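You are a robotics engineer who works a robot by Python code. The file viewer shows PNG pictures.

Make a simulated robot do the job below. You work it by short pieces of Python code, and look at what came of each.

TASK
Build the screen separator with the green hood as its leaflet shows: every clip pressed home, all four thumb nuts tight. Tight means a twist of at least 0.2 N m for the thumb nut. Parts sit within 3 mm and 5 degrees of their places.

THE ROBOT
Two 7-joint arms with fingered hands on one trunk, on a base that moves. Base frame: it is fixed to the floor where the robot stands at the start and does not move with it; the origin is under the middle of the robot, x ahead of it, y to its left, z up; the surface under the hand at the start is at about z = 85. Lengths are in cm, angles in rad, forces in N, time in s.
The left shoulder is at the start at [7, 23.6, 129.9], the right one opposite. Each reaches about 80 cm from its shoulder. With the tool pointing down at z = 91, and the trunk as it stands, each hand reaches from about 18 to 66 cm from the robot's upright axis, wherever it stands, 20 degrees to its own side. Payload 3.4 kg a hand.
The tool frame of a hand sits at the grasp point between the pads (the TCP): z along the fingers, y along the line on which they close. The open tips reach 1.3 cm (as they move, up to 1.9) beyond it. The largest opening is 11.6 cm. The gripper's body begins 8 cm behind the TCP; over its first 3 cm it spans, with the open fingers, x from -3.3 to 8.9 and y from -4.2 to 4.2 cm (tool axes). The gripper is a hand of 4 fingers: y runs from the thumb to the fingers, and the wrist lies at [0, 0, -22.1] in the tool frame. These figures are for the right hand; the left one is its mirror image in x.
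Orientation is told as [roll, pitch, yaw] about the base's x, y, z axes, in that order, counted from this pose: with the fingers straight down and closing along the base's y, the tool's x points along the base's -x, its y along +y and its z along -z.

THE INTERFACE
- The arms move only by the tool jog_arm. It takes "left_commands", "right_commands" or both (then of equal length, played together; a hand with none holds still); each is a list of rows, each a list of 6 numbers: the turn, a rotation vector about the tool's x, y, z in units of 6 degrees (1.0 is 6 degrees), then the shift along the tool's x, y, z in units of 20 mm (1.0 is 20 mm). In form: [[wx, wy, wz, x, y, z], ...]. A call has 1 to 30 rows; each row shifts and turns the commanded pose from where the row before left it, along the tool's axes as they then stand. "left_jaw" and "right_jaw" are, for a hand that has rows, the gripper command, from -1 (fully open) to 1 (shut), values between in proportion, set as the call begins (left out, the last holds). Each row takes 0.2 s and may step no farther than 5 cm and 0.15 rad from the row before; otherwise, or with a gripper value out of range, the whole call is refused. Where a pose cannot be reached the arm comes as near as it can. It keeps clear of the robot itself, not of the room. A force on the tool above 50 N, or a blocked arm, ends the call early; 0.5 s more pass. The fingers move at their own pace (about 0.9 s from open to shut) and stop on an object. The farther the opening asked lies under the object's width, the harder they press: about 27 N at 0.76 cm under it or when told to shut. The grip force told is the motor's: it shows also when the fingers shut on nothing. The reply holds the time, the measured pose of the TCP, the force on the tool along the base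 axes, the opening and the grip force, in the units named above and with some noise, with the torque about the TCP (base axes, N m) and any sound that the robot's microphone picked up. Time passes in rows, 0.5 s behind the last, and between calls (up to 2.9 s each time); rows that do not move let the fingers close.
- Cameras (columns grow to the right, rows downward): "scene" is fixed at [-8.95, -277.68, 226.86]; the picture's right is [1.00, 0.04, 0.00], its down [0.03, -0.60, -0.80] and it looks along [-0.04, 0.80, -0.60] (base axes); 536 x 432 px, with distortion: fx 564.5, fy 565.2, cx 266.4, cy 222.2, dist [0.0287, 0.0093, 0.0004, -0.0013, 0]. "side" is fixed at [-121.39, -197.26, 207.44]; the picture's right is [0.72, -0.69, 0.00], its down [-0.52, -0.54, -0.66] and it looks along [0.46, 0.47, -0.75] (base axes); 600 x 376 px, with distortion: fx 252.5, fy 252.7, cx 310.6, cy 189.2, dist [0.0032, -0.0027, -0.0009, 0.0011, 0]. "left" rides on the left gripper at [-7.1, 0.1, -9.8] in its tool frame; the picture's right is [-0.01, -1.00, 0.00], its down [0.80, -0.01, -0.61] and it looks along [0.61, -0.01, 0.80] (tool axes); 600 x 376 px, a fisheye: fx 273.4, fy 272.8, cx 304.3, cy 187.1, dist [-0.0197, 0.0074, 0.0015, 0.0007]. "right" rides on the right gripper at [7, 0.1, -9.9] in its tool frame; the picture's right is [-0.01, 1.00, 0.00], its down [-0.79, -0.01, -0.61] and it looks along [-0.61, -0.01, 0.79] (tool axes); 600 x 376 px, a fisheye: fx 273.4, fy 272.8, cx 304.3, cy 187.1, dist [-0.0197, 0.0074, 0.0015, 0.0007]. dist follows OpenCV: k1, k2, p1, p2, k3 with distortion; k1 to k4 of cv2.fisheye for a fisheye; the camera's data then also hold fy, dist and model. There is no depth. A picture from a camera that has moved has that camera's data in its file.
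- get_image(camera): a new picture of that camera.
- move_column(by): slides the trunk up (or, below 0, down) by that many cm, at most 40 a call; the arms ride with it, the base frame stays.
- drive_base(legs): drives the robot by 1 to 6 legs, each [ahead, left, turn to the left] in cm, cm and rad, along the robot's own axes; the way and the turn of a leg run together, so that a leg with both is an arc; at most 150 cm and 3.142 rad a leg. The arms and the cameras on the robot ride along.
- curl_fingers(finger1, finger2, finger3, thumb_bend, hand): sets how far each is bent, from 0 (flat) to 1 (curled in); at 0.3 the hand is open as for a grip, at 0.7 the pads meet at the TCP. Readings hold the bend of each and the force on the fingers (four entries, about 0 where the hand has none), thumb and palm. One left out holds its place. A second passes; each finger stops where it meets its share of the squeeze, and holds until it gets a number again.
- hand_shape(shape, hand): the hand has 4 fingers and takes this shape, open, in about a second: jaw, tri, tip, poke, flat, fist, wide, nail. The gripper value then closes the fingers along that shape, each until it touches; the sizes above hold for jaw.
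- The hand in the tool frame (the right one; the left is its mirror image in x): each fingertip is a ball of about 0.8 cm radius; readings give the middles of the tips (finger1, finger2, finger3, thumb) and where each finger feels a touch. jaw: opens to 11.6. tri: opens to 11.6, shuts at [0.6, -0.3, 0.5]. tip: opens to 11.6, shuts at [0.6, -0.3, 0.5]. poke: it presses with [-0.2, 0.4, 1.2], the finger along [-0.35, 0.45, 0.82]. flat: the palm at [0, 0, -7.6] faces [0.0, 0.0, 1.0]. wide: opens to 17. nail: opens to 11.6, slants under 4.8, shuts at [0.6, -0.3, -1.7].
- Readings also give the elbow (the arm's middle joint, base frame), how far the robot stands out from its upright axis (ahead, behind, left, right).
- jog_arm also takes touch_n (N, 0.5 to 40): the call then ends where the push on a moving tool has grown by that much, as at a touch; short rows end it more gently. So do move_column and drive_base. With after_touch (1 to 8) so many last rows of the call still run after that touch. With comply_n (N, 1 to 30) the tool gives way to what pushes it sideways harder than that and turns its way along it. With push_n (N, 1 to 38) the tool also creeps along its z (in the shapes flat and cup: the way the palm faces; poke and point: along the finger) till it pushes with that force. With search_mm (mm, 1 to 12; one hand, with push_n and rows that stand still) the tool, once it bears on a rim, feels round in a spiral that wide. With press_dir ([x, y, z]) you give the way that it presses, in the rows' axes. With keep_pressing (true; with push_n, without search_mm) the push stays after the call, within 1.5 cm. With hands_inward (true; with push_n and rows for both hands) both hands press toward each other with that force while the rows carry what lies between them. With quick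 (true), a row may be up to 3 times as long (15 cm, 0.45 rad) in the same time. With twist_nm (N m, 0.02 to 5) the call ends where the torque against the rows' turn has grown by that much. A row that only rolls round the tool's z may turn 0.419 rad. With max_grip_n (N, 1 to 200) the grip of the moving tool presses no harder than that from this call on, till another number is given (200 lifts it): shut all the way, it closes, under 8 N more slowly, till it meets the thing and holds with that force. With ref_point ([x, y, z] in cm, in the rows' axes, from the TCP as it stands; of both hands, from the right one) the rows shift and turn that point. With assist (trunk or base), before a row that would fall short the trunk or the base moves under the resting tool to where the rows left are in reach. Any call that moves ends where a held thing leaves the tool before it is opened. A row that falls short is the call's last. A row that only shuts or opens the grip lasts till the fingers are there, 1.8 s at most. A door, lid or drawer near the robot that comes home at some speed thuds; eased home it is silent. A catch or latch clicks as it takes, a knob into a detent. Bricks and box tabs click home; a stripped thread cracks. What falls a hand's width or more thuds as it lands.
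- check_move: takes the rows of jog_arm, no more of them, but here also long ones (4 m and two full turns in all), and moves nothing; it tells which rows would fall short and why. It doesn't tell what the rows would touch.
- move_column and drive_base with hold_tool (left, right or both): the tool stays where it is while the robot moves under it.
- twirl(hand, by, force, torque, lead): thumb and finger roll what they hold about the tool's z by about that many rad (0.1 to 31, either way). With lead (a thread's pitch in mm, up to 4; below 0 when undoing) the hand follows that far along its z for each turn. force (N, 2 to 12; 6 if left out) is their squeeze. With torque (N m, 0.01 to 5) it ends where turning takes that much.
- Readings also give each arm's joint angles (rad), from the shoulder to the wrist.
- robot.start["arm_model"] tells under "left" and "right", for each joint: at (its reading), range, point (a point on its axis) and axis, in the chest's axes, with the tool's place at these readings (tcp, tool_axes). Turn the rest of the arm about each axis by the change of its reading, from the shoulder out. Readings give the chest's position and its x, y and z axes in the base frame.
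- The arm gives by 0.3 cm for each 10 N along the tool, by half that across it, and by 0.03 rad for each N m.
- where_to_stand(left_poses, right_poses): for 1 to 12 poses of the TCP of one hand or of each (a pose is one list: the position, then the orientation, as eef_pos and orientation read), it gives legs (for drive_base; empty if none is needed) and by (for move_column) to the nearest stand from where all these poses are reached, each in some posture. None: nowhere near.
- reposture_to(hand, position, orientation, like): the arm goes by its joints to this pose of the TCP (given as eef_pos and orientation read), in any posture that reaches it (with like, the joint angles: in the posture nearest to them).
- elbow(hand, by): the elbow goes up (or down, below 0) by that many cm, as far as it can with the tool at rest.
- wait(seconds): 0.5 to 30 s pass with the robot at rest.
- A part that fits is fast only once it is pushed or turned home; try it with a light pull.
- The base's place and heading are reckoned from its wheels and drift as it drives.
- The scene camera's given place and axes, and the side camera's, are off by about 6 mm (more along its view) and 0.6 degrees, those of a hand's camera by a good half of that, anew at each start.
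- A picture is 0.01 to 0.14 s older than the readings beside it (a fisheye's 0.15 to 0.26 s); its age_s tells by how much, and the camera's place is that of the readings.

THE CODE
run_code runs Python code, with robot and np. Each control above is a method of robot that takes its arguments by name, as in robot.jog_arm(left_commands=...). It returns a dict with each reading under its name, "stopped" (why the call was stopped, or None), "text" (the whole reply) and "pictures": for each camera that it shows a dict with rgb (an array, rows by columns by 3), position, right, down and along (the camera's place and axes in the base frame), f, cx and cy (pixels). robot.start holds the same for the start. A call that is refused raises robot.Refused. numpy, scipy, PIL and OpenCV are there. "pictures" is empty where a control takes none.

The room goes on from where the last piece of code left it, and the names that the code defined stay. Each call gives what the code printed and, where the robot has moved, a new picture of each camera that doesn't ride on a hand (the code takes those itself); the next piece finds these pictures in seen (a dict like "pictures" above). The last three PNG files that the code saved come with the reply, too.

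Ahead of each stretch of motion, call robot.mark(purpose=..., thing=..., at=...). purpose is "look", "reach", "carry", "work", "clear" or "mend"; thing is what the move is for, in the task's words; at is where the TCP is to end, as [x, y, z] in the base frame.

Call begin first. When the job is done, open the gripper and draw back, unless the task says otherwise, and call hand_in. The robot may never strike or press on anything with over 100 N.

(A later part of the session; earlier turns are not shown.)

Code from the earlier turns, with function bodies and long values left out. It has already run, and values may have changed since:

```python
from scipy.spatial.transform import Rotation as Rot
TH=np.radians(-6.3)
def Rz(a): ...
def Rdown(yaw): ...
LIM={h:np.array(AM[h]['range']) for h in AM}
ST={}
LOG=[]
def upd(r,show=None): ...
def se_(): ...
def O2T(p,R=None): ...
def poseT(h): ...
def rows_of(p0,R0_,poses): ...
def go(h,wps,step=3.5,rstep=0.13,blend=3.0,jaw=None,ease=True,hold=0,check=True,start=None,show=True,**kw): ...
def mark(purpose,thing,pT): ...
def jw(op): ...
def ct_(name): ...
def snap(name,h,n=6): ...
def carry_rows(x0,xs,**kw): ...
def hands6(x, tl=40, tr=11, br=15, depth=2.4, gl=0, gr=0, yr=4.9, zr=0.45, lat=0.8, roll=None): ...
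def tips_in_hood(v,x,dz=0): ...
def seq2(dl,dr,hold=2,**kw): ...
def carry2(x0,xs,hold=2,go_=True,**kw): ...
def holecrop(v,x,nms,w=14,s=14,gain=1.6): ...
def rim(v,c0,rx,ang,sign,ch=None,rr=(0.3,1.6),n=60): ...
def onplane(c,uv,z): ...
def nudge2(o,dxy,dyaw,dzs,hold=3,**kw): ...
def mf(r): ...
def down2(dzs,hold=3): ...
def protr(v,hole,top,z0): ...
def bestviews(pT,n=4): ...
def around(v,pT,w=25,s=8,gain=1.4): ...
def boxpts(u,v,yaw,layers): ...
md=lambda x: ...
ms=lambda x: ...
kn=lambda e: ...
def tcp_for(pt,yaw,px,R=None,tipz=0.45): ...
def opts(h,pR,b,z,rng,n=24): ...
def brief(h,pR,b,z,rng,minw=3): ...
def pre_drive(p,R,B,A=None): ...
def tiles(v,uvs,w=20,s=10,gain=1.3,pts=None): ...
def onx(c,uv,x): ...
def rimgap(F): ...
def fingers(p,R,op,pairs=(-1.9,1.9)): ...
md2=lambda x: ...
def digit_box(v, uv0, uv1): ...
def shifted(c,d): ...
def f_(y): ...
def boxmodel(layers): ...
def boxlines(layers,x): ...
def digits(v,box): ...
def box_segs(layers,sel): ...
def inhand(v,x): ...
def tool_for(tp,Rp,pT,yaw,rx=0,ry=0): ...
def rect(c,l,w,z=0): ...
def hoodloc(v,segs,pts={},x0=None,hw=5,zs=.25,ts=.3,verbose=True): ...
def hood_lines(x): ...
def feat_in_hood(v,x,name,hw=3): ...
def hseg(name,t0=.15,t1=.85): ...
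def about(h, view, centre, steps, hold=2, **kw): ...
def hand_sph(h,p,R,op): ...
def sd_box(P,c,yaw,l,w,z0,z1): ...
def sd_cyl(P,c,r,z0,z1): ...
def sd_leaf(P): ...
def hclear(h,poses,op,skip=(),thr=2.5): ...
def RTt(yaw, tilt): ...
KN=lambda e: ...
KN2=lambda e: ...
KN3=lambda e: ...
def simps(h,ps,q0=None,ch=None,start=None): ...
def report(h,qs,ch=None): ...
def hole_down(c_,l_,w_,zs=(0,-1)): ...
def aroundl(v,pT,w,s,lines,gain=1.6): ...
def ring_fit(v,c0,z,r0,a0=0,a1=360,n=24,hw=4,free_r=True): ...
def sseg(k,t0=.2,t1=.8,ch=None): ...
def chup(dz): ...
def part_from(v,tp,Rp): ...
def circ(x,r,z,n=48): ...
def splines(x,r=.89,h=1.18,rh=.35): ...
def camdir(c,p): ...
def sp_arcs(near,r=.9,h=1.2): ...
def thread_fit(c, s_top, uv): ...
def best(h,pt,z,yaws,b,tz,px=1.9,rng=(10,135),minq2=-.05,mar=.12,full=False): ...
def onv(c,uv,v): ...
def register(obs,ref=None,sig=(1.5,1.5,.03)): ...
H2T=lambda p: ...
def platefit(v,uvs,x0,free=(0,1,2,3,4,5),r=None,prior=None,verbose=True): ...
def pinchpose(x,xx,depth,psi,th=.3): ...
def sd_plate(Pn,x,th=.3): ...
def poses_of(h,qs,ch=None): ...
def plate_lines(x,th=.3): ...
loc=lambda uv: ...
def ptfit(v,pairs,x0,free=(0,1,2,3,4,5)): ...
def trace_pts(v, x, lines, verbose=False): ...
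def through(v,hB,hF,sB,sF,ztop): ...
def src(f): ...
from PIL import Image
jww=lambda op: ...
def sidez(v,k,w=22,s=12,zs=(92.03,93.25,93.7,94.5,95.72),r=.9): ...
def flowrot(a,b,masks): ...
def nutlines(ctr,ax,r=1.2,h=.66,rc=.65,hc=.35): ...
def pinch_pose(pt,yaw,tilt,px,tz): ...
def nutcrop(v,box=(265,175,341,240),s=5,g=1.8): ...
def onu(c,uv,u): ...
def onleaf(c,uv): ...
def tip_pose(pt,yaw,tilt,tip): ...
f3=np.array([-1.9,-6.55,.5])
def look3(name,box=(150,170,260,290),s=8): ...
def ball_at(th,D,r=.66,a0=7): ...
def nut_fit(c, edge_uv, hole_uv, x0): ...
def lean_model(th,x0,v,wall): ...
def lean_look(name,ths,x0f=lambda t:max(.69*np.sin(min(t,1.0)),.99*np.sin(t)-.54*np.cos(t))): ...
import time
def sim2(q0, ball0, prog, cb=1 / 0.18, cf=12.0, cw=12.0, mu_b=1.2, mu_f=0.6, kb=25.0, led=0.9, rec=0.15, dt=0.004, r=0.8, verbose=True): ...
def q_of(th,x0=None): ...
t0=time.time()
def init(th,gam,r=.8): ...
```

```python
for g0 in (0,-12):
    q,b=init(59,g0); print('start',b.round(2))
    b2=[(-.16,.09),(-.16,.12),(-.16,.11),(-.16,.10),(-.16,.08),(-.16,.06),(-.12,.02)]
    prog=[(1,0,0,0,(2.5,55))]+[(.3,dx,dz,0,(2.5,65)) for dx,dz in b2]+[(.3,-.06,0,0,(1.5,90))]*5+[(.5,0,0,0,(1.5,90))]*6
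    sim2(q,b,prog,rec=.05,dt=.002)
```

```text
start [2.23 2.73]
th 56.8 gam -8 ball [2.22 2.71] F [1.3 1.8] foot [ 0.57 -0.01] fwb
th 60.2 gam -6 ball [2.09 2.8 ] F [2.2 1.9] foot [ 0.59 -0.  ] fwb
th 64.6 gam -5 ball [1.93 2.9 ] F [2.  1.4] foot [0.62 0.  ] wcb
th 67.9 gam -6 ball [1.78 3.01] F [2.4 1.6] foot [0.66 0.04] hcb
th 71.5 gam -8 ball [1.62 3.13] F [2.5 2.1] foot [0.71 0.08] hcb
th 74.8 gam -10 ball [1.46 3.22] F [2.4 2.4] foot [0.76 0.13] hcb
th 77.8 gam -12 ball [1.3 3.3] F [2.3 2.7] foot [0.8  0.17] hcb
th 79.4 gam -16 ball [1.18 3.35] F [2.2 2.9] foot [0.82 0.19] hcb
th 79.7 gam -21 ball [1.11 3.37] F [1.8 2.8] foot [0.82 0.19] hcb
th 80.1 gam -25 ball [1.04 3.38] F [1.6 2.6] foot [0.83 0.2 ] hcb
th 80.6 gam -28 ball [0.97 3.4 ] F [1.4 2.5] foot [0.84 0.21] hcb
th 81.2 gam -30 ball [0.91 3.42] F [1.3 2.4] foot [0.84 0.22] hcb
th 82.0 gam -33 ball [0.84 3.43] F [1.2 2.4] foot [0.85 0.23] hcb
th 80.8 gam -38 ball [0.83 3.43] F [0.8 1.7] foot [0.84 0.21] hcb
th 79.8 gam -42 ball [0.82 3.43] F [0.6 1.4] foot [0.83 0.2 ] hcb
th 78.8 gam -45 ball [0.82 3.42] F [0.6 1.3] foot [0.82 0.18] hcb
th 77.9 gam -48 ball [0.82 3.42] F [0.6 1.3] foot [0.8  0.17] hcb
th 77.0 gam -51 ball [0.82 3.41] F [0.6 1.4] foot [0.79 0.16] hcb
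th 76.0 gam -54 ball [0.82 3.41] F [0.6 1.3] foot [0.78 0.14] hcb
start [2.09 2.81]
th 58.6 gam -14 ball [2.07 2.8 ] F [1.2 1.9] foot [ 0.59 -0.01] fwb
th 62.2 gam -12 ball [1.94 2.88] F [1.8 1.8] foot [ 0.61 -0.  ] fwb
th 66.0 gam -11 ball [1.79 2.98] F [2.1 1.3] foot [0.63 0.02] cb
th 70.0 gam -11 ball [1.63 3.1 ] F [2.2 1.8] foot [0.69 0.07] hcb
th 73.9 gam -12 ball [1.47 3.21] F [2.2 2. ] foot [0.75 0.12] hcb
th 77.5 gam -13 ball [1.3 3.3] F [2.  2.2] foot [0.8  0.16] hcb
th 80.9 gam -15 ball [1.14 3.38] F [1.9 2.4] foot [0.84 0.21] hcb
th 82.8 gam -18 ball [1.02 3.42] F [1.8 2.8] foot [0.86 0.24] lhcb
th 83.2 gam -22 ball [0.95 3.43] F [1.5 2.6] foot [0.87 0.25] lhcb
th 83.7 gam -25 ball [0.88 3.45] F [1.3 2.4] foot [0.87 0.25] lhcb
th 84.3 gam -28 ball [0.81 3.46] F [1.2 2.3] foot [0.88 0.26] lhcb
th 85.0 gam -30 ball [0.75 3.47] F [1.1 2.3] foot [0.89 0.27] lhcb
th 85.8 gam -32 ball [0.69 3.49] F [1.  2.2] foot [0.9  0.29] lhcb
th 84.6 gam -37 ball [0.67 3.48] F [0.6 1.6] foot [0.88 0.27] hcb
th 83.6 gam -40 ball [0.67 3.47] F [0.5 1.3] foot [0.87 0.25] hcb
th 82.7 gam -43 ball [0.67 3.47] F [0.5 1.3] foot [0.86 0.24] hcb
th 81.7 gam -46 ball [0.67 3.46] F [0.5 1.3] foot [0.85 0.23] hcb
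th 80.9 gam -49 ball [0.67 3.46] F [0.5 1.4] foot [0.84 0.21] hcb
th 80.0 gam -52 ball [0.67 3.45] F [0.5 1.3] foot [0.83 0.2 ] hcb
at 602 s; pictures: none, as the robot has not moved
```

```python
for i,L in enumerate(LOG):
    if i<len(LOG)-62 or i>len(LOG)-21: continue
    pos=np.array(L['right_eef_pos']); R=Rot.from_euler('xyz',L['right_orientation']).as_matrix()@Rdown(0)
    p,Rr=O2T(pos,R); tp=np.array(L['right_fingertips']); Fo=Rz(se_()[2]-TH)
    tc=[(k,np.round(np.array(t)-tp[k],2).tolist(),round(float((p+Rr@np.array(t))[2]),2)) for k,t in enumerate(L.get('right_touch') or []) if t]
    print(i,L['time'],L.get('right_shape'),'tcp',p.round(2),'tilt %.0f'%np.degrees(np.arcsin(Rr[2,0])),'op',L['right_opening'],'gf',L['right_gripper_force'],'F',(Fo@L['right_force']).round(1),'ff',L['right_finger forces'][:4],'bend',L.get('right_bend'))
    print('      tips',tp.round(2).tolist(),'zs',[(p+Rr@t)[2].round(2) for t in tp],tc,(L.get('stopped') or '')[:30],L.get('sound',''))
```

```text
0.5  0. ] ff [0.1, 0.1, 0.1, 0.0] bend [0.62, 0.61, 0.62, 0.48]
      tips [[1.89, 2.45, -1.72], [-1.97, 2.49, -1.64], [-1.89, -2.48, -1.7], [1.8, -2.5, -1.71]] zs [np.float64(91.42), np.float64(91.01), np.float64(91.07), np.float64(91.39)] []  
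242 525.2 nail tcp [48.36  1.12 89.56] tilt 5 op 3.47 gf 0.1 F [ 0.1 -0.9  0.4] ff [0.0, 0.1, 0.0, 0.1] bend [0.62, 0.61, 0.62, 0.48]
      tips [[1.89, 2.45, -1.72], [-1.97, 2.49, -1.64], [-1.89, -2.48, -1.7], [1.8, -2.5, -1.71]] zs [np.float64(91.44), np.float64(91.03), np.float64(91.09), np.float64(91.42)] []  
243 526.1 flat tcp [48.35  1.12 89.53] tilt 5 op 0.01 gf 0.1 F [-0.3  0.5  0.1] ff [0.0, 0.0, 0.0, 0.0] bend [0.52, 0.63, 0.63, 0.0]
      tips [[1.81, 3.01, 1.51], [-1.86, 1.13, 1.4], [-1.91, -1.26, 1.31], [1.9, 1.98, 0.26]] zs [np.float64(88.18), np.float64(87.98), np.float64(88.06), np.float64(89.43)] []  
244 527.5 fingers tcp [48.36  1.12 89.52] tilt 5 op 2.03 gf 0.1 F [ 0.4 -1.  -0.9] ff [0.1, 0.1, 0.0, 0.1] bend [0.45, 0.52, 0.5, 0.26]
      tips [[1.91, 4.18, 1.42], [-1.82, 3.0, 1.38], [-1.85, -3.23, 1.43], [1.91, 0.62, 0.73]] zs [np.float64(88.27), np.float64(87.99), np.float64(87.93), np.float64(88.96)] []  
245 528.1 fingers tcp [48.36  1.12 89.52] tilt 5 op 3.98 gf 0.0 F [-0.6 -0.1 -0.1] ff [0.0, 0.0, 0.1, 0.0] bend [0.43, 0.47, 0.46, 0.28]
      tips [[1.97, 4.5, 1.32], [-1.91, 3.77, 1.46], [-1.83, -3.79, 1.42], [1.85, -0.93, 1.24]] zs [np.float64(88.38), np.float64(87.91), np.float64(87.95), np.float64(88.44)] []  
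246 529.7 flat tcp [48.62  0.88 88.6 ] tilt 5 op 0.0 gf 0.0 F [-0.1 -0.1 -1. ] ff [0.0, 0.0, 0.0, 0.1] bend [0.5, 0.63, 0.62, 0.0]
      tips [[2.0, 3.24, 1.48], [-1.9, 1.09, 1.42], [-1.92, -1.19, 1.43], [1.92, 2.1, 0.2]] zs [np.float64(87.31), np.float64(87.02), np.float64(87.0), np.float64(88.58)] []  
247 530.6 jaw tcp [48.62  0.89 88.61] tilt 5 op 11.57 gf 0.0 F [ 0.3  0.  -0.8] ff [0.0, 0.1, 0.0, 0.0] bend [0.31, 0.32, 0.32, 0.3]
      tips [[1.88, 6.49, 0.48], [-2.0, 6.27, 0.68], [-1.87, -6.33, 0.6], [1.89, -6.37, 0.61]] zs [np.float64(88.32), np.float64(87.76), np.float64(87.83), np.float64(88.16)] []  
248 532.4 jaw tcp [48.65  0.89 86.97] tilt 5 op 3.41 gf 0.1 F [ 0.  -0.1 -0.2] ff [0.0, 0.0, 0.1, 0.0] bend [0.58, 0.58, 0.58, 0.59]
      tips [[1.87, 2.64, 0.4], [-1.94, 2.57, 0.53], [-1.91, -2.64, 0.54], [1.84, -2.38, 0.52]] zs [np.float64(86.75), np.float64(86.27), np.float64(86.25), np.float64(86.61)] []  
249 534.2 jaw tcp [48.52  0.8  86.53] tilt 5 op 3.41 gf 0.0 F [-0.5  0.5  2. ] ff [0.0, 1.3, 0.9, 0.0] bend [0.58, 0.58, 0.58, 0.59]
      tips [[1.87, 2.64, 0.4], [-1.94, 2.57, 0.53], [-1.91, -2.64, 0.54], [1.93, -2.44, 0.6]] zs [np.float64(86.3), np.float64(85.83), np.float64(85.82), np.float64(86.1)] [(1, [-0.4, 0.21, 0.9], 84.9), (2, [-0.39, -0.19, 0.82], 84.97)] stopped in row 7 (right hand): 
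250 536.1 jaw tcp [48.52  0.76 86.55] tilt 5 op 0.28 gf 2.6 F [-0.2 -0.3  2.7] ff [0.0, 4.3, 3.7, 0.0] bend [0.7, 0.64, 0.64, 0.7]
      tips [[1.89, 0.91, 0.53], [-1.91, 1.73, 0.46], [-1.86, -1.8, 0.43], [1.95, -0.47, 0.43]] zs [np.float64(86.19), np.float64(85.92), np.float64(85.96), np.float64(86.29)] [(1, [-0.04, -0.39, 0.28], 85.64), (2, [-0.15, 0.49, 0.46], 85.49)]  
251 537.1 jaw tcp [48.58  0.7  87.27] tilt 5 op 0.11 gf 3.1 F [ 1.6  0.2 -0.3] ff [0.0, 0.0, 0.0, 0.0] bend [0.7, 0.69, 0.68, 0.7]
      tips [[1.89, 0.91, 0.53], [-1.96, 1.15, 0.31], [-1.93, -1.2, 0.26], [1.95, -0.47, 0.43]] zs [np.float64(86.91), np.float64(86.79), np.float64(86.84), np.float64(87.01)] []  
252 538.1 jaw tcp [48.59  0.72 87.28] tilt 5 op 0.02 gf 2.8 F [-1.4  0.  -0.6] ff [0.0, 0.0, 0.1, 0.0] bend [0.7, 0.7, 0.69, 0.7]
      tips [[1.89, 0.91, 0.53], [-1.96, 0.88, 0.28], [-1.88, -1.14, 0.25], [1.88, -0.57, 0.44]] zs [np.float64(86.92), np.float64(86.83), np.float64(86.86), np.float64(87.01)] []  
253 539.5 jaw tcp [50.56  1.44 88.65] tilt 4 op 0.02 gf 3.0 F [-0.2 -0.   0.8] ff [0.1, 0.1, 0.1, 0.0] bend [0.7, 0.7, 0.69, 0.7]
      tips [[1.89, 0.91, 0.53], [-1.96, 0.88, 0.28], [-1.88, -1.14, 0.25], [1.88, -0.57, 0.44]] zs [np.float64(88.25), np.float64(88.23), np.float64(88.27), np.float64(88.35)] []  
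254 540.4 flat tcp [50.56  1.42 88.65] tilt 4 op 0.0 gf 0.1 F [-0.1 -0.   0.1] ff [0.0, 0.0, 0.1, 0.1] bend [0.51, 0.65, 0.62, 0.0]
      tips [[1.92, 3.0, 1.53], [-1.9, 1.07, 1.29], [-1.87, -1.31, 1.46], [1.78, 2.01, 0.11]] zs [np.float64(87.25), np.float64(87.22), np.float64(87.06), np.float64(88.66)] []  
255 541.8 fingers tcp [50.56  1.42 88.65] tilt 4 op 0.0 gf 0.2 F [-0.   0.2 -0.8] ff [0.1, 0.0, 0.0, 0.0] bend [0.58, 0.63, 0.63, 0.0]
      tips [[1.85, 1.81, 1.52], [-1.9, 1.07, 1.29], [-1.85, -1.19, 1.43], [1.88, 0.72, 0.9]] zs [np.float64(87.26), np.float64(87.22), np.float64(87.09), np.float64(87.89)] []  
256 543.9 fingers tcp [50.73  1.34 87.34] tilt 4 op 0.01 gf 0.0 F [ 0.6 -0.7 -0.1] ff [0.0, 0.1, 0.1, 0.0] bend [0.62, 0.63, 0.63, 0.3]
      tips [[1.94, 1.36, 1.38], [-1.88, 1.1, 1.24], [-1.87, -0.94, 1.32], [1.89, -0.27, 1.0]] zs [np.float64(86.1), np.float64(85.97), np.float64(85.89), np.float64(86.48)] [] stopped in row 8 (right hand): 
257 546.8 flat tcp [47.36  1.5  87.38] tilt 1 op 0.0 gf 0.1 F [2.1 0.4 0. ] ff [0.0, 0.5, 1.1, 0.0] bend [0.51, 0.64, 0.62, 0.0]
      tips [[1.82, 2.96, 1.5], [-1.88, 1.1, 1.24], [-1.9, -1.17, 1.38], [1.92, 1.9, 0.32]] zs [np.float64(85.93), np.float64(86.09), np.float64(85.95), np.float64(87.11)] [(1, [-0.66, -0.41, 0.24], 85.83), (2, [-0.53, 0.31, 0.04], 85.9)] stopped in row 11 (right hand) 
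258 551.7 flat tcp [46.66  1.35 88.57] tilt -2 op 0.0 gf 0.1 F [3.6 0.1 5.6] ff [0.0, 2.9, 3.3, 0.0] bend [0.51, 0.65, 0.63, 0.0]
      tips [[1.82, 2.96, 1.5], [-1.86, 0.91, 1.38], [-1.9, -1.17, 1.38], [1.92, 1.9, 0.32]] zs [np.float64(87.01), np.float64(87.26), np.float64(87.26), np.float64(88.18)] [(1, [-0.29, -0.3, 0.28], 86.99), (2, [-0.33, 0.32, 0.49], 86.78)]  
259 554.8 flat tcp [46.32  1.52 88.69] tilt -3 op 0.0 gf 0.0 F [3.4 2.2 1.7] ff [0.1, 2.0, 3.7, 0.1] bend [0.51, 0.64, 0.63, 0.0]
      tips [[1.82, 2.96, 1.5], [-1.92, 1.11, 1.29], [-1.9, -1.17, 1.38], [1.92, 1.9, 0.32]] zs [np.float64(87.1), np.float64(87.51), np.float64(87.41), np.float64(88.27)] [(1, [-0.13, -0.58, 0.34], 87.17), (2, [-0.21, 0.26, 0.46], 86.96)]  
260 558.1 flat tcp [46.21  1.31 88.9 ] tilt -4 op 0.0 gf 0.1 F [4.  0.5 4.2] ff [0.0, 5.5, 4.1, 0.1] bend [0.51, 0.64, 0.63, 0.0]
      tips [[1.82, 2.96, 1.5], [-1.88, 0.96, 1.23], [-1.92, -1.21, 1.31], [1.92, 1.9, 0.32]] zs [np.float64(87.26), np.float64(87.81), np.float64(87.74), np.float64(88.44)] [(1, [-0.02, -0.39, 0.39], 87.42), (2, [-0.12, 0.41, 0.46], 87.29)]  
261 560.3 flat tcp [45.8   1.58 88.94] tilt -7 op 0.0 gf 0.0 F [3.  1.5 5.2] ff [0.0, 4.4, 5.1, 0.1] bend [0.51, 0.64, 0.64, 0.0]
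      tips [[1.82, 2.96, 1.5], [-1.88, 0.96, 1.23], [-1.88, -0.97, 1.32], [1.92, 1.9, 0.32]] zs [np.float64(87.24), np.float64(87.95), np.float64(87.85), np.float64(88.4)] [(1, [-0.02, -0.34, 0.48], 87.47), (2, [-0.03, 0.39, 0.53], 87.33)]  
262 562.1 flat tcp [45.56  1.41 88.83] tilt -8 op 0.0 gf 0.0 F [ 0.9 -0.2 -1.2] ff [0.0, 0.9, 0.3, 0.0] bend [0.52, 0.62, 0.64, 0.0]
      tips [[1.98, 2.94, 1.5], [-1.91, 1.29, 1.38], [-1.88, -0.97, 1.32], [1.83, 2.05, 0.14]] zs [np.float64(87.05), np.float64(87.73), np.float64(87.8), np.float64(88.42)] [(1, [-0.69, -0.05, 0.1], 87.73), (2, [-0.74, -0.06, 0.14], 87.77)]  
263 563.4 flat tcp [48.85  1.6  89.14] tilt 5 op 0.0 gf 0.1 F [-1.   0.5 -0.2] ff [0.0, 0.0, 0.0, 0.0] bend [0.52, 0.64, 0.64, 0.0]
      tips [[1.98, 2.94, 1.5], [-1.87, 1.01, 1.33], [-1.95, -1.04, 1.23], [1.83, 2.05, 0.14]] zs [np.float64(87.8), np.float64(87.67), np.float64(87.76), np.float64(89.14)] []  
264 564.3 jaw tcp [48.83  1.61 89.14] tilt 5 op 11.5 gf 0.1 F [-1.1  0.1  0.4] ff [0.0, 0.1, 0.0, 0.1] bend [0.33, 0.33, 0.32, 0.31]
      tips [[2.0, 6.22, 0.66], [-1.9, 6.14, 0.72], [-1.92, -6.38, 0.51], [1.97, -6.29, 0.57]] zs [np.float64(88.64), np.float64(88.27), np.float64(88.48), np.float64(88.73)] []
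at 602 s; pictures: none, as the robot has not moved
```

```python
for i,L in enumerate(LOG):
    if i<223 or i>241: continue
    pos=np.array(L['right_eef_pos']); R=Rot.from_euler('xyz',L['right_orientation']).as_matrix()@Rdown(0)
    p,Rr=O2T(pos,R); tp=np.array(L['right_fingertips']); Fo=Rz(se_()[2]-TH)
    tc=[(k,np.round(np.array(t)-tp[k],2).tolist(),round(float((p+Rr@np.array(t))[2]),2)) for k,t in enumerate(L.get('right_touch') or []) if t]
    print(i,L['time'],L.get('right_shape'),'tcp',p.round(2),'tilt %.0f'%np.degrees(np.arcsin(Rr[2,0])),'op',L['right_opening'],'gf',L['right_gripper_force'],'F',(Fo@L['right_force']).round(1),'ff',L['right_finger forces'][:4])
    print('      tips',tp.round(2).tolist(),'zs',[round(float((p+Rr@t)[2]),2) for t in tp],tc,(L.get('stopped') or '')[:30])
```

```text
223 492.1 jaw tcp [ 42.07 -24.05 104.31] tilt -0 op 2.44 gf 0.2 F [0.3 0.8 0. ] ff [0.0, 0.0, 0.0, 0.0]
      tips [[1.88, 1.98, 0.47], [-1.91, 2.02, 0.48], [-1.97, -2.08, 0.52], [1.92, -1.93, 0.4]] zs [103.83, 103.83, 103.8, 103.91] [] 
224 493.6 jaw tcp [ 42.06 -24.04 104.31] tilt -0 op 2.44 gf 0.0 F [-0.5 -0.4  0.1] ff [0.0, 0.1, 0.1, 0.0]
      tips [[1.88, 1.98, 0.47], [-1.91, 2.02, 0.48], [-1.97, -2.08, 0.52], [1.92, -1.93, 0.4]] zs [103.83, 103.83, 103.8, 103.91] [] 
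225 495.0 jaw tcp [ 41.98 -24.05 104.28] tilt -0 op 2.44 gf 0.0 F [ 0.3  0.4 -0.2] ff [0.0, 0.1, 0.0, 0.0]
      tips [[1.88, 1.98, 0.47], [-1.91, 2.02, 0.48], [-1.97, -2.08, 0.52], [1.92, -1.93, 0.4]] zs [103.8, 103.8, 103.77, 103.88] [] 
226 498.6 jaw tcp [ 42.02 -24.13 104.18] tilt -0 op 2.44 gf 0.0 F [ 0.6  0.3 -0.8] ff [0.1, 0.1, 0.0, 0.1]
      tips [[1.88, 1.98, 0.47], [-1.91, 2.02, 0.48], [-1.97, -2.08, 0.52], [1.92, -1.93, 0.4]] zs [103.7, 103.7, 103.67, 103.78] [] 
227 499.5 jaw tcp [ 42.04 -24.15 104.17] tilt -0 op 2.44 gf 0.0 F [0.8 0.7 0. ] ff [0.1, 0.0, 0.1, 0.1]
      tips [[1.88, 1.98, 0.47], [-1.91, 2.02, 0.48], [-1.97, -2.08, 0.52], [1.92, -1.93, 0.4]] zs [103.69, 103.69, 103.66, 103.77] [] 
228 500.8 jaw tcp [ 42.03 -24.14 104.17] tilt -0 op 2.44 gf 0.1 F [ 0.4 -0.3 -0.4] ff [0.0, 0.0, 0.0, 0.0]
      tips [[1.88, 1.98, 0.47], [-1.91, 2.02, 0.48], [-1.97, -2.08, 0.52], [1.92, -1.93, 0.4]] zs [103.69, 103.69, 103.66, 103.77] [] 
229 502.5 jaw tcp [ 42.   -24.15 104.18] tilt -0 op 2.44 gf 0.0 F [-0.6 -0.9  0. ] ff [0.0, 0.0, 0.1, 0.0]
      tips [[1.88, 1.98, 0.47], [-1.91, 2.02, 0.48], [-1.97, -2.08, 0.52], [1.92, -1.93, 0.4]] zs [103.7, 103.7, 103.67, 103.78] [] stopped in row 5 (left hand): 
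230 504.1 nail tcp [ 42.03 -24.15 104.18] tilt -0 op 11.5 gf 0.0 F [-0.4  0.8 -0.7] ff [0.1, 0.0, 0.0, 0.0]
      tips [[1.94, 6.52, 0.5], [-1.91, 6.55, 0.49], [-1.96, -6.49, 0.47], [1.82, -6.48, 0.49]] zs [103.65, 103.68, 103.74, 103.7] [] 
231 510.5 nail tcp [46.94 -1.3  89.99] tilt -0 op 3.53 gf 0.1 F [-0.1 -0.6 -0.1] ff [0.1, 0.1, 0.0, 0.0]
      tips [[1.91, 2.47, -1.69], [-1.9, 2.55, -1.71], [-1.84, -2.52, -1.68], [1.78, -2.45, -1.65]] zs [91.69, 91.72, 91.66, 91.62] [] 
232 512.0 nail tcp [46.93 -1.26 84.91] tilt -0 op 3.53 gf 0.0 F [-0.9 -0.1  0. ] ff [0.0, 0.0, 0.0, 0.0]
      tips [[1.91, 2.47, -1.69], [-1.9, 2.55, -1.71], [-1.84, -2.52, -1.68], [1.78, -2.45, -1.65]] zs [86.6, 86.64, 86.59, 86.54] [] 
233 513.0 nail tcp [47.03 -1.13 84.77] tilt -0 op 3.53 gf 0.0 F [0.2 0.5 0.6] ff [0.0, 0.1, 0.0, 0.0]
      tips [[1.91, 2.47, -1.69], [-1.9, 2.55, -1.71], [-1.84, -2.52, -1.68], [1.78, -2.45, -1.65]] zs [86.47, 86.5, 86.44, 86.4] [] 
234 514.5 nail tcp [46.82 -1.39 84.33] tilt -0 op 3.53 gf 0.1 F [-0.6 -0.8  0.7] ff [0.0, 0.1, 0.0, 0.0]
      tips [[1.91, 2.47, -1.69], [-1.9, 2.55, -1.71], [-1.84, -2.52, -1.68], [1.78, -2.45, -1.65]] zs [86.03, 86.06, 86.0, 85.96] [] 
235 515.5 nail tcp [46.82 -1.4  84.33] tilt -0 op 3.53 gf 0.0 F [0.3 0.1 0. ] ff [0.1, 0.0, 0.1, 0.0]
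      tips [[1.91, 2.47, -1.69], [-1.9, 2.55, -1.71], [-1.84, -2.52, -1.68], [1.78, -2.45, -1.65]] zs [86.03, 86.06, 86.0, 85.96] [] 
236 516.5 nail tcp [46.79 -1.11 84.24] tilt -0 op 3.49 gf 0.1 F [ 0.5 -0.1  1.4] ff [0.5, 0.0, 0.4, 0.0]
      tips [[1.91, 2.47, -1.69], [-1.9, 2.55, -1.71], [-1.84, -2.52, -1.68], [1.78, -2.45, -1.65]] zs [85.94, 85.97, 85.91, 85.87] [(0, [0.05, -0.07, 1.0], 84.94), (2, [0.25, 0.1, 0.9], 85.01)] the force on the tool changed 
237 519.0 nail tcp [46.79 -1.17 84.06] tilt -0 op 1.75 gf 12.4 F [-0.8 -1.4  2.9] ff [11.8, 0.0, 0.1, 0.1]
      tips [[1.9, 1.77, -1.73], [-1.88, 0.95, -2.16], [-1.89, -0.89, -2.2], [1.83, -1.79, -1.83]] zs [85.8, 86.23, 86.26, 85.88] [(0, [-0.09, -0.53, -0.04], 85.83), (3, [-0.01, 0.6, -0.07], 85.95)] 
238 520.6 nail tcp [46.88 -1.19 87.53] tilt -0 op 1.47 gf 12.7 F [ 0.3 -1.  -0.7] ff [0.2, 0.0, 0.0, 0.1]
      tips [[1.94, 1.19, -2.06], [-1.88, 0.95, -2.16], [-1.89, -0.89, -2.2], [1.83, -1.41, -1.99]] zs [89.59, 89.7, 89.73, 89.51] [] 
239 521.5 nail tcp [46.88 -1.21 87.55] tilt -0 op 1.08 gf 0.1 F [-0.1  0.3 -0.1] ff [0.0, 0.0, 0.0, 0.1]
      tips [[1.89, 1.33, -1.8], [-1.93, 1.33, -1.77], [-1.86, -1.26, -1.76], [1.78, -1.31, -1.72]] zs [89.35, 89.33, 89.31, 89.26] [] 
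240 522.2 nail tcp [46.98 -1.27 87.7 ] tilt -0 op 1.08 gf 0.1 F [-0.2 -0.   0.4] ff [0.0, 0.0, 0.0, 0.0]
      tips [[1.89, 1.33, -1.8], [-1.93, 1.33, -1.77], [-1.86, -1.26, -1.76], [1.78, -1.31, -1.72]] zs [89.5, 89.48, 89.46, 89.41] [] the held thing left the tool; 
241 523.5 nail tcp [48.36  1.14 89.54] tilt 5 op 3.51 gf 0.1 F [-0.6  0.5  0. ] ff [0.1, 0.1, 0.1, 0.0]
      tips [[1.89, 2.45, -1.72], [-1.97, 2.49, -1.64], [-1.89, -2.48, -1.7], [1.8, -2.5, -1.71]] zs [91.42, 91.01, 91.07, 91.39] []
at 602 s; pictures: none, as the robot has not moved
```

```python
def trial(g0,roll,pre=0,F=3.5,verbose=False,dz1=0.02,T1=1.,**kw):
    q,b=init(59,g0)
    prog=[(.1+pre,0,0,0,(2,55)),(T1,0.0,dz1,roll,(2.,0))]+[(1,0,-.06,0,(F,0))]*6+[(1,0,-.1,0,(F,0))]*2
    q,o=sim2(q,b,prog,rec=.05,dt=.004,verbose=verbose,**kw); return [(round(x[0]),round(x[1])) for x in o]
for g0 in (0,-6):
    for roll in (6,10,15):
        for dz1 in (0.03,-.07):
            print(g0,roll,dz1,trial(g0,roll,dz1=dz1))
print(LIM['right'])
```

```text
0 6 0.03 [(58, -4), (62, 3), (63, 2), (63, -2), (62, -6), (60, -10), (58, -12), (55, -15), (50, -18), (45, -22)]
0 6 -0.07 [(58, -4), (60, 1), (60, -4), (58, -8), (56, -12), (54, -15), (51, -18), (48, -21), (43, -24), (39, -28)]
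0 10 0.03 [(58, -4), (63, 9), (64, 6), (63, 0), (62, -5), (60, -9), (58, -12), (55, -15), (50, -18), (45, -22)]
0 10 -0.07 [(58, -4), (61, 6), (63, 9), (64, 13), (64, 19), (65, 33), (69, 56), (76, 87), (81, 108), (87, 124)]
0 15 0.03 [(58, -4), (65, 16), (64, 10), (63, 3), (62, -2), (60, -8), (57, -12), (54, -15), (50, -18), (45, -23)]
0 15 -0.07 [(58, -4), (63, 13), (64, 16), (64, 18), (65, 24), (66, 37), (71, 64), (78, 92), (83, 111), (89, 126)]
-6 6 0.03 [(59, -8), (62, -1), (64, -3), (63, -8), (63, -10), (62, -11), (61, -12), (58, -13), (54, -16), (49, -19)]
-6 6 -0.07 [(59, -8), (61, -2), (61, -5), (60, -8), (59, -11), (57, -13), (54, -16), (51, -18), (46, -22), (41, -26)]
-6 10 0.03 [(59, -8), (64, 5), (64, -1), (63, -7), (63, -9), (62, -10), (61, -12), (58, -13), (54, -16), (49, -19)]
-6 10 -0.07 [(59, -8), (62, 2), (62, -1), (61, -6), (59, -10), (57, -13), (54, -15), (51, -18), (46, -22), (41, -26)]
-6 15 0.03 [(59, -8), (65, 11), (64, 2), (63, -5), (63, -8), (62, -10), (60, -11), (58, -13), (54, -16), (49, -20)]
-6 15 -0.07 [(59, -8), (64, 9), (64, 7), (63, 4), (62, 0), (58, -8), (55, -13), (51, -17), (46, -21), (41, -25)]
[[-1.15  2.97]
 [-0.4   2.57]
 [-2.57  2.57]
 [ 0.03  2.51]
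 [-2.86  2.86]
 [-2.01  2.01]
 [-3.    3.  ]]
at 602 s; pictures: none, as the robot has not moved
```

```python
L=LOG[-11]; print(L['time'],L['right_shape'],L['right_fingertips'],L['right_touch'],L['right_bend']); L=LOG[-12]; print(L['time'],L['right_shape'],L['right_fingertips'])
_a=np.radians(15+30*np.arange(12)); RV=1.19/np.cos(np.radians(15))
PV=np.c_[RV*np.cos(_a),RV*np.sin(_a)]
NV=np.vstack([np.c_[PV,np.full(12,-.385)],np.c_[PV,np.full(12,.305)],np.c_[.65*np.cos(_a),.65*np.sin(_a),np.full(12,.605)]])
def near_prism(c):
    p=c[:2]; A=PV; B=np.roll(PV,-1,0); t=np.clip(((p-A)*(B-A)).sum(1)/((B-A)**2).sum(1),0,1); Q=A+t[:,None]*(B-A); d=np.hypot(*(p-Q).T); i=d.argmin()
    nn=(A+B)/2; nn/=np.linalg.norm(nn,axis=1)[:,None]; ins=(nn@p).max()<1.19
    return np.r_[p if ins else Q[i],np.clip(c[2],-.385,.305)]
sk=lambda a:np.array([[0,-a[2],a[1]],[a[2],0,-a[0]],[-a[1],a[0],0]])
def sim3(state,prog,cb=1/.18,cf=6.,mu_b=1.2,mu_f=.6,kb=12.,ky=70.,tors=0.,r=.78,dt=.004,verbose=True,wall=True,gain=.06):
    # prog rows: (T,(dx,dy,dz),roll_cw_deg,push(N,angle)|None,d_half,grip_limit)
    X,Rn,B,cmd=[np.array(a,float) for a in state]; m=.025/100; M=np.diag([m]*3+[m*.42,m*.42,m*.7]+[2e-4]*6); v=np.zeros(12); Fb=np.zeros(3); Fh=[]; out=[]; kc=200.; kp=40.
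    for T,dl,dr,push,dh,lim in prog:
        n_=int(T/dt); w=np.array([0,np.radians(dr)/T,0])
        for it in range(n_):
            cmd=cmd+np.array(dl)/n_; Fh.append(Fb.copy())
            if push is not None:
                d_=np.array([np.cos(np.radians(push[1])),0,np.sin(np.radians(push[1]))]); Fm=Fh[max(0,len(Fh)-int(.3/dt))]; cmd=cmd-d_*gain*(push[0]-Fm@d_)*dt
            W=X+NV@Rn.T; C=[]
            for p in W[W[:,2]<.004]: C.append((p,np.array([0,0,1.]),-p[2],cf,mu_f,-1,kc))
            if wall:
                for p in W[W[:,0]<.004]: C.append((p,np.array([1.,0,0]),-p[0],cf,mu_f,-1,kc))
            for k in (0,1):
                p=X+Rn@near_prism(Rn.T@(B[k]-X)); d=np.linalg.norm(p-B[k])
                if d<r+.004: C.append((p,(p-B[k])/d,r-d,cb,mu_b,k,kp))
            A=M.copy(); b=M@v; b[2]-=dt*.245; Fb=np.zeros(3)
            for k,s in ((0,1),(1,-1)):
                e=cmd+[0,s*dh,0]-B[k]; f=np.array([kb*e[0],np.clip(ky*e[1],-lim,lim),kb*e[2]]); sl=slice(6+3*k,9+3*k); b[sl]+=dt*f; Fb-=f
                A[sl,sl]+=np.diag([dt*dt*kb+dt*.2,(dt*dt*ky if abs(ky*e[1])<lim else 0)+dt*.6,dt*dt*kb+dt*.2])
            Ns=[0,0]
            for p,n,pen,cv,mu,k,kk in C:
                J=np.zeros((3,12)); J[:,:3]=np.eye(3); J[:,3:6]=-sk(p-X); v0=np.zeros(3)
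                if k>=0: J[:,6+3*k:9+3*k]=-np.eye(3); v0=-np.cross(w,p-B[k])
                Jn=n@J; Pt=np.eye(3)-np.outer(n,n); Jt=Pt@J; vt0=Pt@v0
                if pen-dt*(Jn@v)>0 or pen>0:
                    N=max(kk*pen,1e-3); ce=min(cv,mu*N/max(np.linalg.norm(Jt@v+vt0),1e-6))
                    A+=(dt*dt*kk+dt*.3)*np.outer(Jn,Jn)+dt*ce*Jt.T@Jt; b+=dt*kk*pen*Jn-dt*ce*Jt.T@vt0
                    if k>=0:
                        Ns[k]=N
                        if tors: Js=np.zeros(12); Js[3:6]=n; A+=dt*ce*tors**2*np.outer(Js,Js); b+=dt*ce*tors**2*(n@w)*Js
            v=np.linalg.solve(A,b); X=X+dt*v[:3]; Rn=Rot.from_rotvec(dt*v[3:6]).as_matrix()@Rn; B=B+dt*v[6:].reshape(2,3)
        ax=Rn[:,2]; th=np.degrees(np.arctan2(-ax[0],ax[2])); bb=(B-X)@Rn; mid=B.mean(0)
        out.append((th,bb[:,2]+.385,mid.copy(),Fb.copy(),(B[0,1]-B[1,1])/2,bb[:,0]))
        if verbose: print('th %.0f'%th,'a',(bb[:,2]+.385).round(2),'s',bb[:,0].round(2),'d %.2f'%out[-1][4],'mid',mid.round(2),'F',Fb.round(1),'N',np.round(Ns,1),'low %.2f'%(X+NV@Rn.T)[:,2].min(),'lat %.0f'%np.degrees(np.arcsin(ax[1])))
    return (X,Rn,B,cmd),out
def start3(d,z=.9,y0=0,yaw=0):
    Rn=Rz(np.radians(yaw)); x0=-(NV@Rn.T)[:,0].min(); X=np.array([x0,0,.385]); xb=x0+np.sqrt(2.0**2-(d-abs(y0))**2)+.02
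    return X,Rn,np.array([[xb,y0+d,z],[xb,y0-d,z]]),np.array([xb,y0,z])
t0=time.time()
def two_path(d,ths,a_of):
    s=1.19+np.sqrt(1.95**2-d*d); o=[]
    for th in ths:
        t=np.radians(th); a=a_of(th); o.append(np.array([.69*np.sin(t)+s*np.cos(t)-a*np.sin(t),0,s*np.sin(t)+a*np.cos(t)]))
    return np.array(o)
d=1.3; ths=np.arange(0,56,6.); P_=two_path(d,ths,lambda t:.9-.55*t/54)
prog=[(.5,(-.15,0,0),0,None,d,2.)]+[(.2,P_[i+1]-P_[i],2.,(2,ths[i]),d,2.) for i in range(len(ths)-1)]+[(1,(0,0,0),0,(2,52),d,2.)]+[(1,(0,0,0),0,(7,52),d,2.)]*6
s_,o=sim3(start3(d),prog); print(time.time()-t0)
```

```text
586.0 jaw [[1.89, 6.62, 0.52], [-1.84, 6.61, 0.5], [-1.94, -6.62, 0.46], [1.89, -6.63, 0.4]] [None, [-2.75, 5.42, -4.59], None, None] [0.3, 0.3, 0.3, 0.29]
585.2 jaw [[1.89, 6.62, 0.52], [-1.86, 6.65, 0.4], [-1.94, -6.62, 0.46], [1.89, -6.63, 0.4]]
th 0 a [0.9 0.9] s [1.46 1.46] d 1.30 mid [ 2.65 -0.    0.9 ] F [ 1.7 -0.   0.1] N [0.7 0.7] low -0.00 lat 0
th 6 a [0.83 0.83] s [1.47 1.47] d 1.31 mid [ 2.63 -0.    1.1 ] F [ 2.2 -0.  -0.5] N [1.1 1.1] low 0.00 lat -0
th 12 a [0.74 0.74] s [1.47 1.47] d 1.31 mid [ 2.58 -0.    1.31] F [ 2.4 -0.  -0.2] N [1.3 1.3] low 0.01 lat 0
th 19 a [0.66 0.66] s [1.47 1.47] d 1.31 mid [ 2.52 -0.    1.51] F [ 2.4 -0.   0.1] N [1.4 1.4] low 0.02 lat 0
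th 25 a [0.57 0.57] s [1.47 1.47] d 1.31 mid [ 2.45 -0.    1.69] F [ 2.4 -0.   0.3] N [1.4 1.4] low 0.03 lat 0
th 32 a [0.49 0.49] s [1.47 1.47] d 1.31 mid [ 2.36 -0.    1.86] F [ 2.4 -0.   0.5] N [1.5 1.5] low 0.05 lat 0
th 38 a [0.42 0.42] s [1.47 1.47] d 1.31 mid [ 2.26 -0.    2.02] F [ 2.5 -0.   0.8] N [1.5 1.5] low 0.07 lat 0
th 46 a [0.31 0.31] s [1.48 1.48] d 1.31 mid [ 2.11 -0.    2.15] F [ 1.7 -0.   0.5] N [1.2 1.2] low 0.00 lat -0
th 53 a [0.23 0.23] s [1.49 1.49] d 1.31 mid [ 1.97 -0.    2.28] F [ 1.5 -0.   0.6] N [1. 1.] low -0.00 lat -0
th 60 a [0.14 0.14] s [1.49 1.49] d 1.31 mid [ 1.82 -0.    2.39] F [ 1.5 -0.   0.8] N [0.9 0.9] low -0.00 lat -0
th 61 a [0.14 0.14] s [1.48 1.48] d 1.31 mid [ 1.78 -0.    2.4 ] F [ 0.9 -0.   1.6] N [1.1 1.1] low -0.00 lat -0
th 61 a [0.15 0.15] s [1.4 1.4] d 1.33 mid [1.71 0.   2.33] F [2.7 0.  4.6] N [3.2 3.2] low -0.01 lat 0
th 61 a [0.16 0.16] s [1.33 1.33] d 1.39 mid [1.66 0.   2.28] F [2.9 0.  5. ] N [3.4 3.4] low -0.01 lat 0
th 62 a [0.17 0.17] s [1.2 1.2] d 1.50 mid [1.59 0.   2.17] F [2.4 0.  4.1] N [3. 3.] low -0.01 lat 0
th 62 a [0.19 0.19] s [1.05 1.05] d 1.58 mid [1.5  0.   2.05] F [2.4 0.  3.9] N [2.9 2.9] low -0.01 lat 0
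th 62 a [0.21 0.21] s [0.91 0.91] d 1.67 mid [1.41 0.   1.94] F [2.4 0.  3.9] N [2.9 2.9] low -0.01 lat 0
th 62 a [0.23 0.23] s [0.76 0.76] d 1.75 mid [1.32 0.   1.82] F [2.4 0.  3.9] N [2.9 2.9] low -0.01 lat 0
4.848568439483643
at 602 s; pictures: none, as the robot has not moved
```

```python
def two_trial(d=1.25,z=.92,y0=0,yaw=0,dwell=1.,lim=2.,D=10,a1=.35,the=50,verbose=False,**kw):
    ths=np.linspace(0,the,9); P_=two_path(d,ths,lambda t:z-(z-a1)*t/the); e=np.array([np.cos(np.radians(the)),0,np.sin(np.radians(the))])
    prog=[(.3,(-.15,0,0),0,None,d,lim),(dwell,(0,0,0),0,None,d,lim)]+[(.2,P_[i+1]-P_[i],D/8,(2.5,ths[i]),d,lim) for i in range(len(ths)-1)]+[(1,(0,0,0),0,None,d,lim)]+[(1,-e*.25,0,None,d,lim)]*7+[(1,(0,0,0),0,None,d,lim)]
    s_,o=sim3(start3(d,z,y0,yaw),prog,verbose=verbose,dt=.006,**kw); return s_,[(round(o[i][0]),o[i][1].round(2).tolist(),o[i][5].round(1).tolist(),round(np.linalg.norm(o[i][3]),1)) for i in (10,13,-1)]
s_,o=two_trial(verbose=True)
for kw in [dict(cb=3.,cf=3.),dict(z=1.05),dict(y0=.25),dict(yaw=12),dict(tors=.5),dict(lim=4.),dict(cb=12.,cf=6.)]:
    print(kw,two_trial(**kw)[1])
```

```text
th 0 a [0.92 0.92] s [1.5 1.5] d 1.25 mid [ 2.68 -0.    0.92] F [ 1.5 -0.   0. ] N [0.5 0.5] low -0.00 lat 0
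th 0 a [0.94 0.94] s [1.48 1.48] d 1.26 mid [ 2.67 -0.    0.94] F [ 1.2 -0.   0.4] N [0.7 0.7] low -0.00 lat -0
th 5 a [0.88 0.88] s [1.5 1.5] d 1.25 mid [ 2.65 -0.    1.12] F [ 2.  -0.  -0.6] N [0.9 0.9] low 0.00 lat -0
th 12 a [0.8 0.8] s [1.5 1.5] d 1.26 mid [ 2.61 -0.    1.33] F [ 2.5 -0.  -0.3] N [1.2 1.2] low 0.01 lat -0
th 18 a [0.72 0.72] s [1.51 1.51] d 1.26 mid [ 2.55 -0.    1.54] F [ 2.7 -0.   0.1] N [1.4 1.4] low 0.01 lat -0
th 25 a [0.64 0.64] s [1.5 1.5] d 1.26 mid [ 2.46 -0.    1.73] F [ 2.7 -0.   0.4] N [1.5 1.5] low 0.02 lat -0
th 31 a [0.56 0.56] s [1.5 1.5] d 1.26 mid [ 2.37 -0.    1.9 ] F [ 2.7 -0.   0.6] N [1.6 1.6] low 0.04 lat 0
th 37 a [0.49 0.49] s [1.5 1.5] d 1.26 mid [ 2.26 -0.    2.07] F [ 2.8 -0.   0.9] N [1.6 1.6] low 0.05 lat -0
th 45 a [0.39 0.39] s [1.51 1.51] d 1.26 mid [ 2.1  -0.    2.19] F [ 2.1 -0.   0.8] N [1.3 1.3] low 0.00 lat -0
th 52 a [0.31 0.31] s [1.51 1.51] d 1.26 mid [ 1.96 -0.    2.32] F [ 1.9 -0.   0.9] N [1.2 1.2] low -0.00 lat 0
th 53 a [0.3 0.3] s [1.52 1.52] d 1.26 mid [ 1.93 -0.    2.34] F [ 1.1 -0.   1.5] N [1.1 1.1] low -0.00 lat -0
th 54 a [0.29 0.29] s [1.44 1.44] d 1.27 mid [ 1.87 -0.    2.29] F [ 3.4 -0.   4.7] N [3.2 3.2] low -0.01 lat -0
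th 55 a [0.27 0.27] s [1.32 1.32] d 1.37 mid [ 1.77 -0.    2.19] F [4.9 0.  7.1] N [4.4 4.4] low -0.02 lat -0
th 56 a [0.26 0.26] s [1. 1.] d 1.59 mid [ 1.56 -0.    1.95] F [3.9 0.  6. ] N [3.6 3.6] low -0.01 lat 0
th 58 a [0.24 0.24] s [0.73 0.73] d 1.76 mid [ 1.38 -0.    1.74] F [3.4 0.  5.5] N [3.4 3.4] low -0.01 lat -0
th 61 a [0.23 0.23] s [0.42 0.42] d 1.90 mid [ 1.18 -0.    1.5 ] F [2.5 0.  4.4] N [2.4 2.4] low -0.01 lat 0
th 62 a [0.24 0.24] s [0.09 0.09] d 1.92 mid [ 1.   -0.    1.24] F [1.9 0.  2.6] N [2. 2.] low -0.01 lat -0
th 62 a [0.29 0.29] s [-0.16 -0.16] d 1.92 mid [ 0.84 -0.    1.04] F [1.9 0.  2.3] N [2. 2.] low -0.01 lat -0
th 62 a [0.31 0.31] s [-0.27 -0.27] d 1.92 mid [ 0.77 -0.    0.95] F [0.3 0.  0.3] N [2. 2.] low -0.00 lat -0
{'cb': 3.0, 'cf': 3.0} [(52, [0.36, 0.36], [1.5, 1.5], np.float64(2.1)), (56, [0.27, 0.27], [0.9, 0.9], np.float64(4.7)), (62, [0.32, 0.32], [-0.3, -0.3], np.float64(0.1))]
{'z': 1.05} [(49, [0.47, 0.47], [1.5, 1.5], np.float64(2.1)), (55, [0.34, 0.34], [1.0, 1.0], np.float64(7.1)), (62, [0.33, 0.33], [-0.3, -0.3], np.float64(0.4))]
{'y0': 0.25} [(49, [0.37, 0.37], [1.5, 1.6], np.float64(1.6)), (51, [0.32, 0.32], [0.9, 1.2], np.float64(8.5)), (53, [0.3, 0.3], [-0.3, -0.3], np.float64(0.4))]
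{'yaw': 12} [(50, [0.39, 0.47], [1.7, 1.2], np.float64(2.0)), (54, [0.29, 0.34], [1.4, 0.7], np.float64(8.9)), (62, [0.3, 0.3], [-0.3, -0.3], np.float64(0.4))]
{'tors': 0.5} [(52, [0.35, 0.35], [1.5, 1.5], np.float64(1.8)), (55, [0.29, 0.29], [1.0, 1.0], np.float64(7.2)), (62, [0.31, 0.31], [-0.3, -0.3], np.float64(0.4))]
{'lim': 4.0} [(53, [0.3, 0.3], [1.5, 1.5], np.float64(1.9)), (57, [0.25, 0.25], [1.1, 1.1], np.float64(10.4)), (62, [0.31, 0.31], [-0.3, -0.3], np.float64(0.4))]
{'cb': 12.0, 'cf': 6.0} [(54, [0.24, 0.24], [1.5, 1.5], np.float64(1.8)), (57, [0.22, 0.22], [1.2, 1.2], np.float64(11.4)), (62, [0.29, 0.29], [-0.2, -0.2], np.float64(1.9))]
at 602 s; pictures: none, as the robot has not moved
```

```python
p,R=poseT('right'); b0=p+R@f3; print(b0)
off=np.array([b0[0],b0[2]])-ball_at(59,0,.76); print('origin',off)
ps=[]
for th,tl in [(55,-18),(48,-16),(40,-13),(32,-10),(24,-7),(16,-4)]:
    b=off+ball_at(th,-(tl+19)*.7,.76); ps.append(tip_pose([b[0],b0[1],b[1]],180,tl,f3)); print(b.round(2))
for u,z,tl in [(46.1,86.45,0),(46.7,86.7,4),(46.9,86.9,6)]: ps.append(tip_pose([u,b0[1],z],180,tl,f3))
print(hclear('right',ps,11.6))
mark('mend','thumb nut',ps[-1][0])
r=upd(robot.jog_arm(right_commands=rows_of(p,R,ps)),'right')
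snap('R221','right'); c=ct_('R221')
Image.fromarray(around('R221',[43.8,1.4,85.5],40,10,1.8)).save('/tmp/a.png')
```

```text
[44.78  1.56 87.71]
origin [42.58 85.01]
[44.9  87.62]
[45.07 87.46]
[45.24 87.27]
[45.38 87.05]
[45.5  86.82]
[45.6  86.56]
{'leaf': -0.8, 'table': 0.47, 'hood': 1.04, 'nutA': 0.93}
right t 604.3 T [48.74 -5.07 87.46] rpyT [  -0.06    6.13 -179.5 ] F [-0.33  0.26  0.7 ] M [-0.01 -0.   -0.03] open 11.61 gf 0.1 ff [0.0, 0.1, 0.0, 0.1, 0.0, 0.1]
    q [ 1.21  0.11 -1.97  1.31 -1.97  1.04 -0.18] sw 84 elbT [ 37.54 -30.2  124.77] {'leaf': (2.9, 'cam'), 'wallL': (41.7, 'knuckle'), 'wallB': (31.2, 'cam'), 'stud': (3.2, 'hand')} chestT [  5.53  -5.81 135.61] hd -0.2
     ["right joints allow a turn about the tool's z of: [3.665, -2.793]", 'stops so far: 1']
at 604 s; pictures: scene, side, a.png
```

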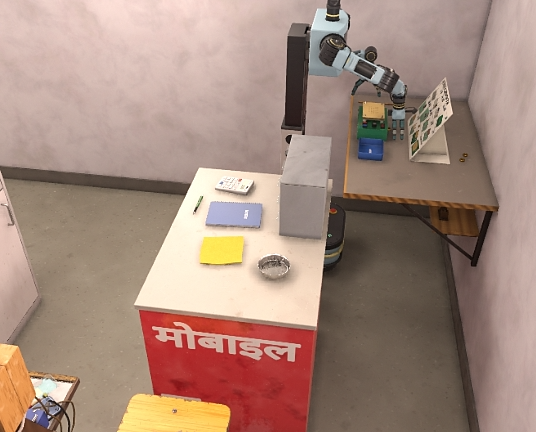

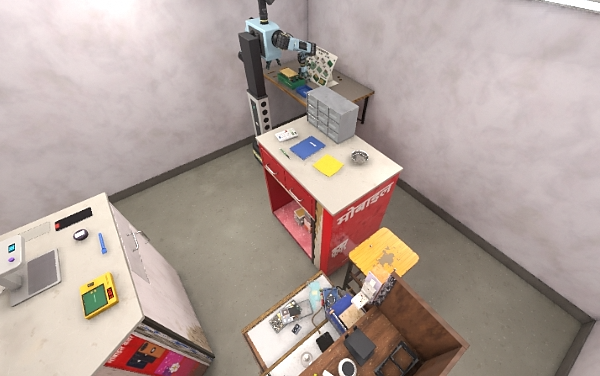

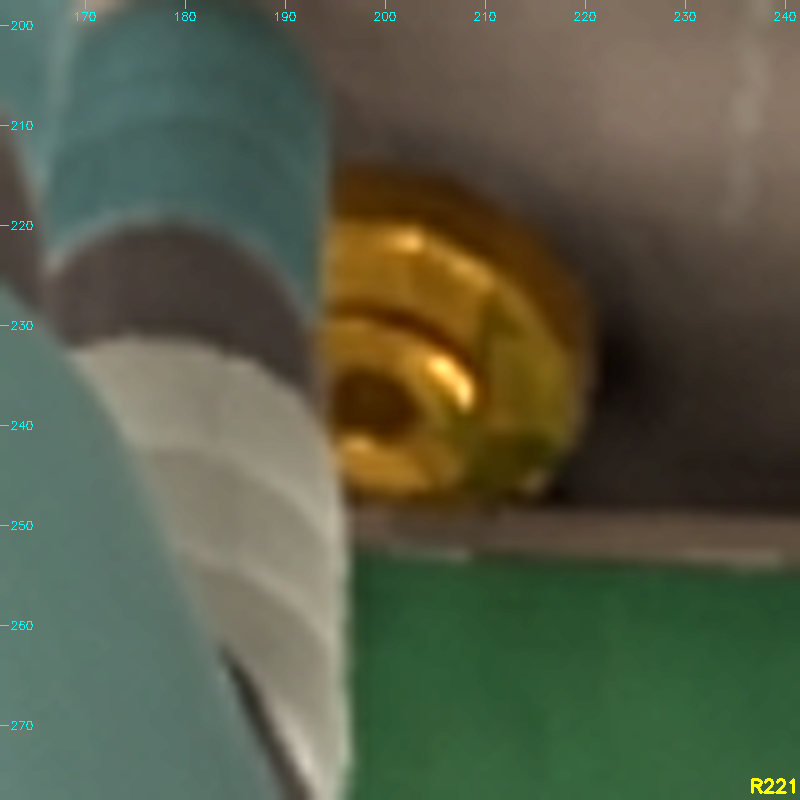

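```python
n_=onplane(c,(198.5,237.7),85.92); print(n_)
nv=n_[1]
w1=pinch_pose([46.7,nv,86.9],180,7,-1.9,.45); w2=pinch_pose([46.1,nv,86.1],180,8,-1.9,.45)
mark('mend','thumb nut',w2[0])
r=go('right',[w1,w2],step=1.6,blend=.6,jaw=jw(.95),max_grip_n=4)
print(ST['right_fingertips'])
snap('R222','right'); c=ct_('R222')
Image.fromarray(around('R222',[43.8,nv,85.5],45,9,1.8)).save('/tmp/a.png')
```

```text
[44.21  1.41 85.92]
right t 606.0 T [47.9   1.34 86.79] rpyT [   0.17    8.02 -179.9 ] F [ 0.31 -0.06  0.3 ] M [-0.01  0.01 -0.02] open 1.39 gf 1.3 ff [0.1, 0.1, 0.1, 0.0, 0.0, 0.0]
    q [ 1.15 -0.11 -1.97  1.11 -1.99  1.06 -0.14] sw 87 elbT [ 36.58 -23.96 123.78] {'leaf': (3.5, 'tip'), 'wallL': (35.4, 'knuckle'), 'wallB': (32.5, 'cam'), 'stud': (3.7, 'knuckle')} chestT [  5.53  -5.78 135.61] hd -0.2
     ["right joints allow a turn about the tool's z of: [3.491, -2.793]", 'stops so far: 1']
[[1.91, 1.62, 0.53], [-1.94, 1.65, 0.51], [-1.91, -1.66, 0.51], [1.86, -1.49, 0.49]]
at 606 s; pictures: scene, side, a.png
```

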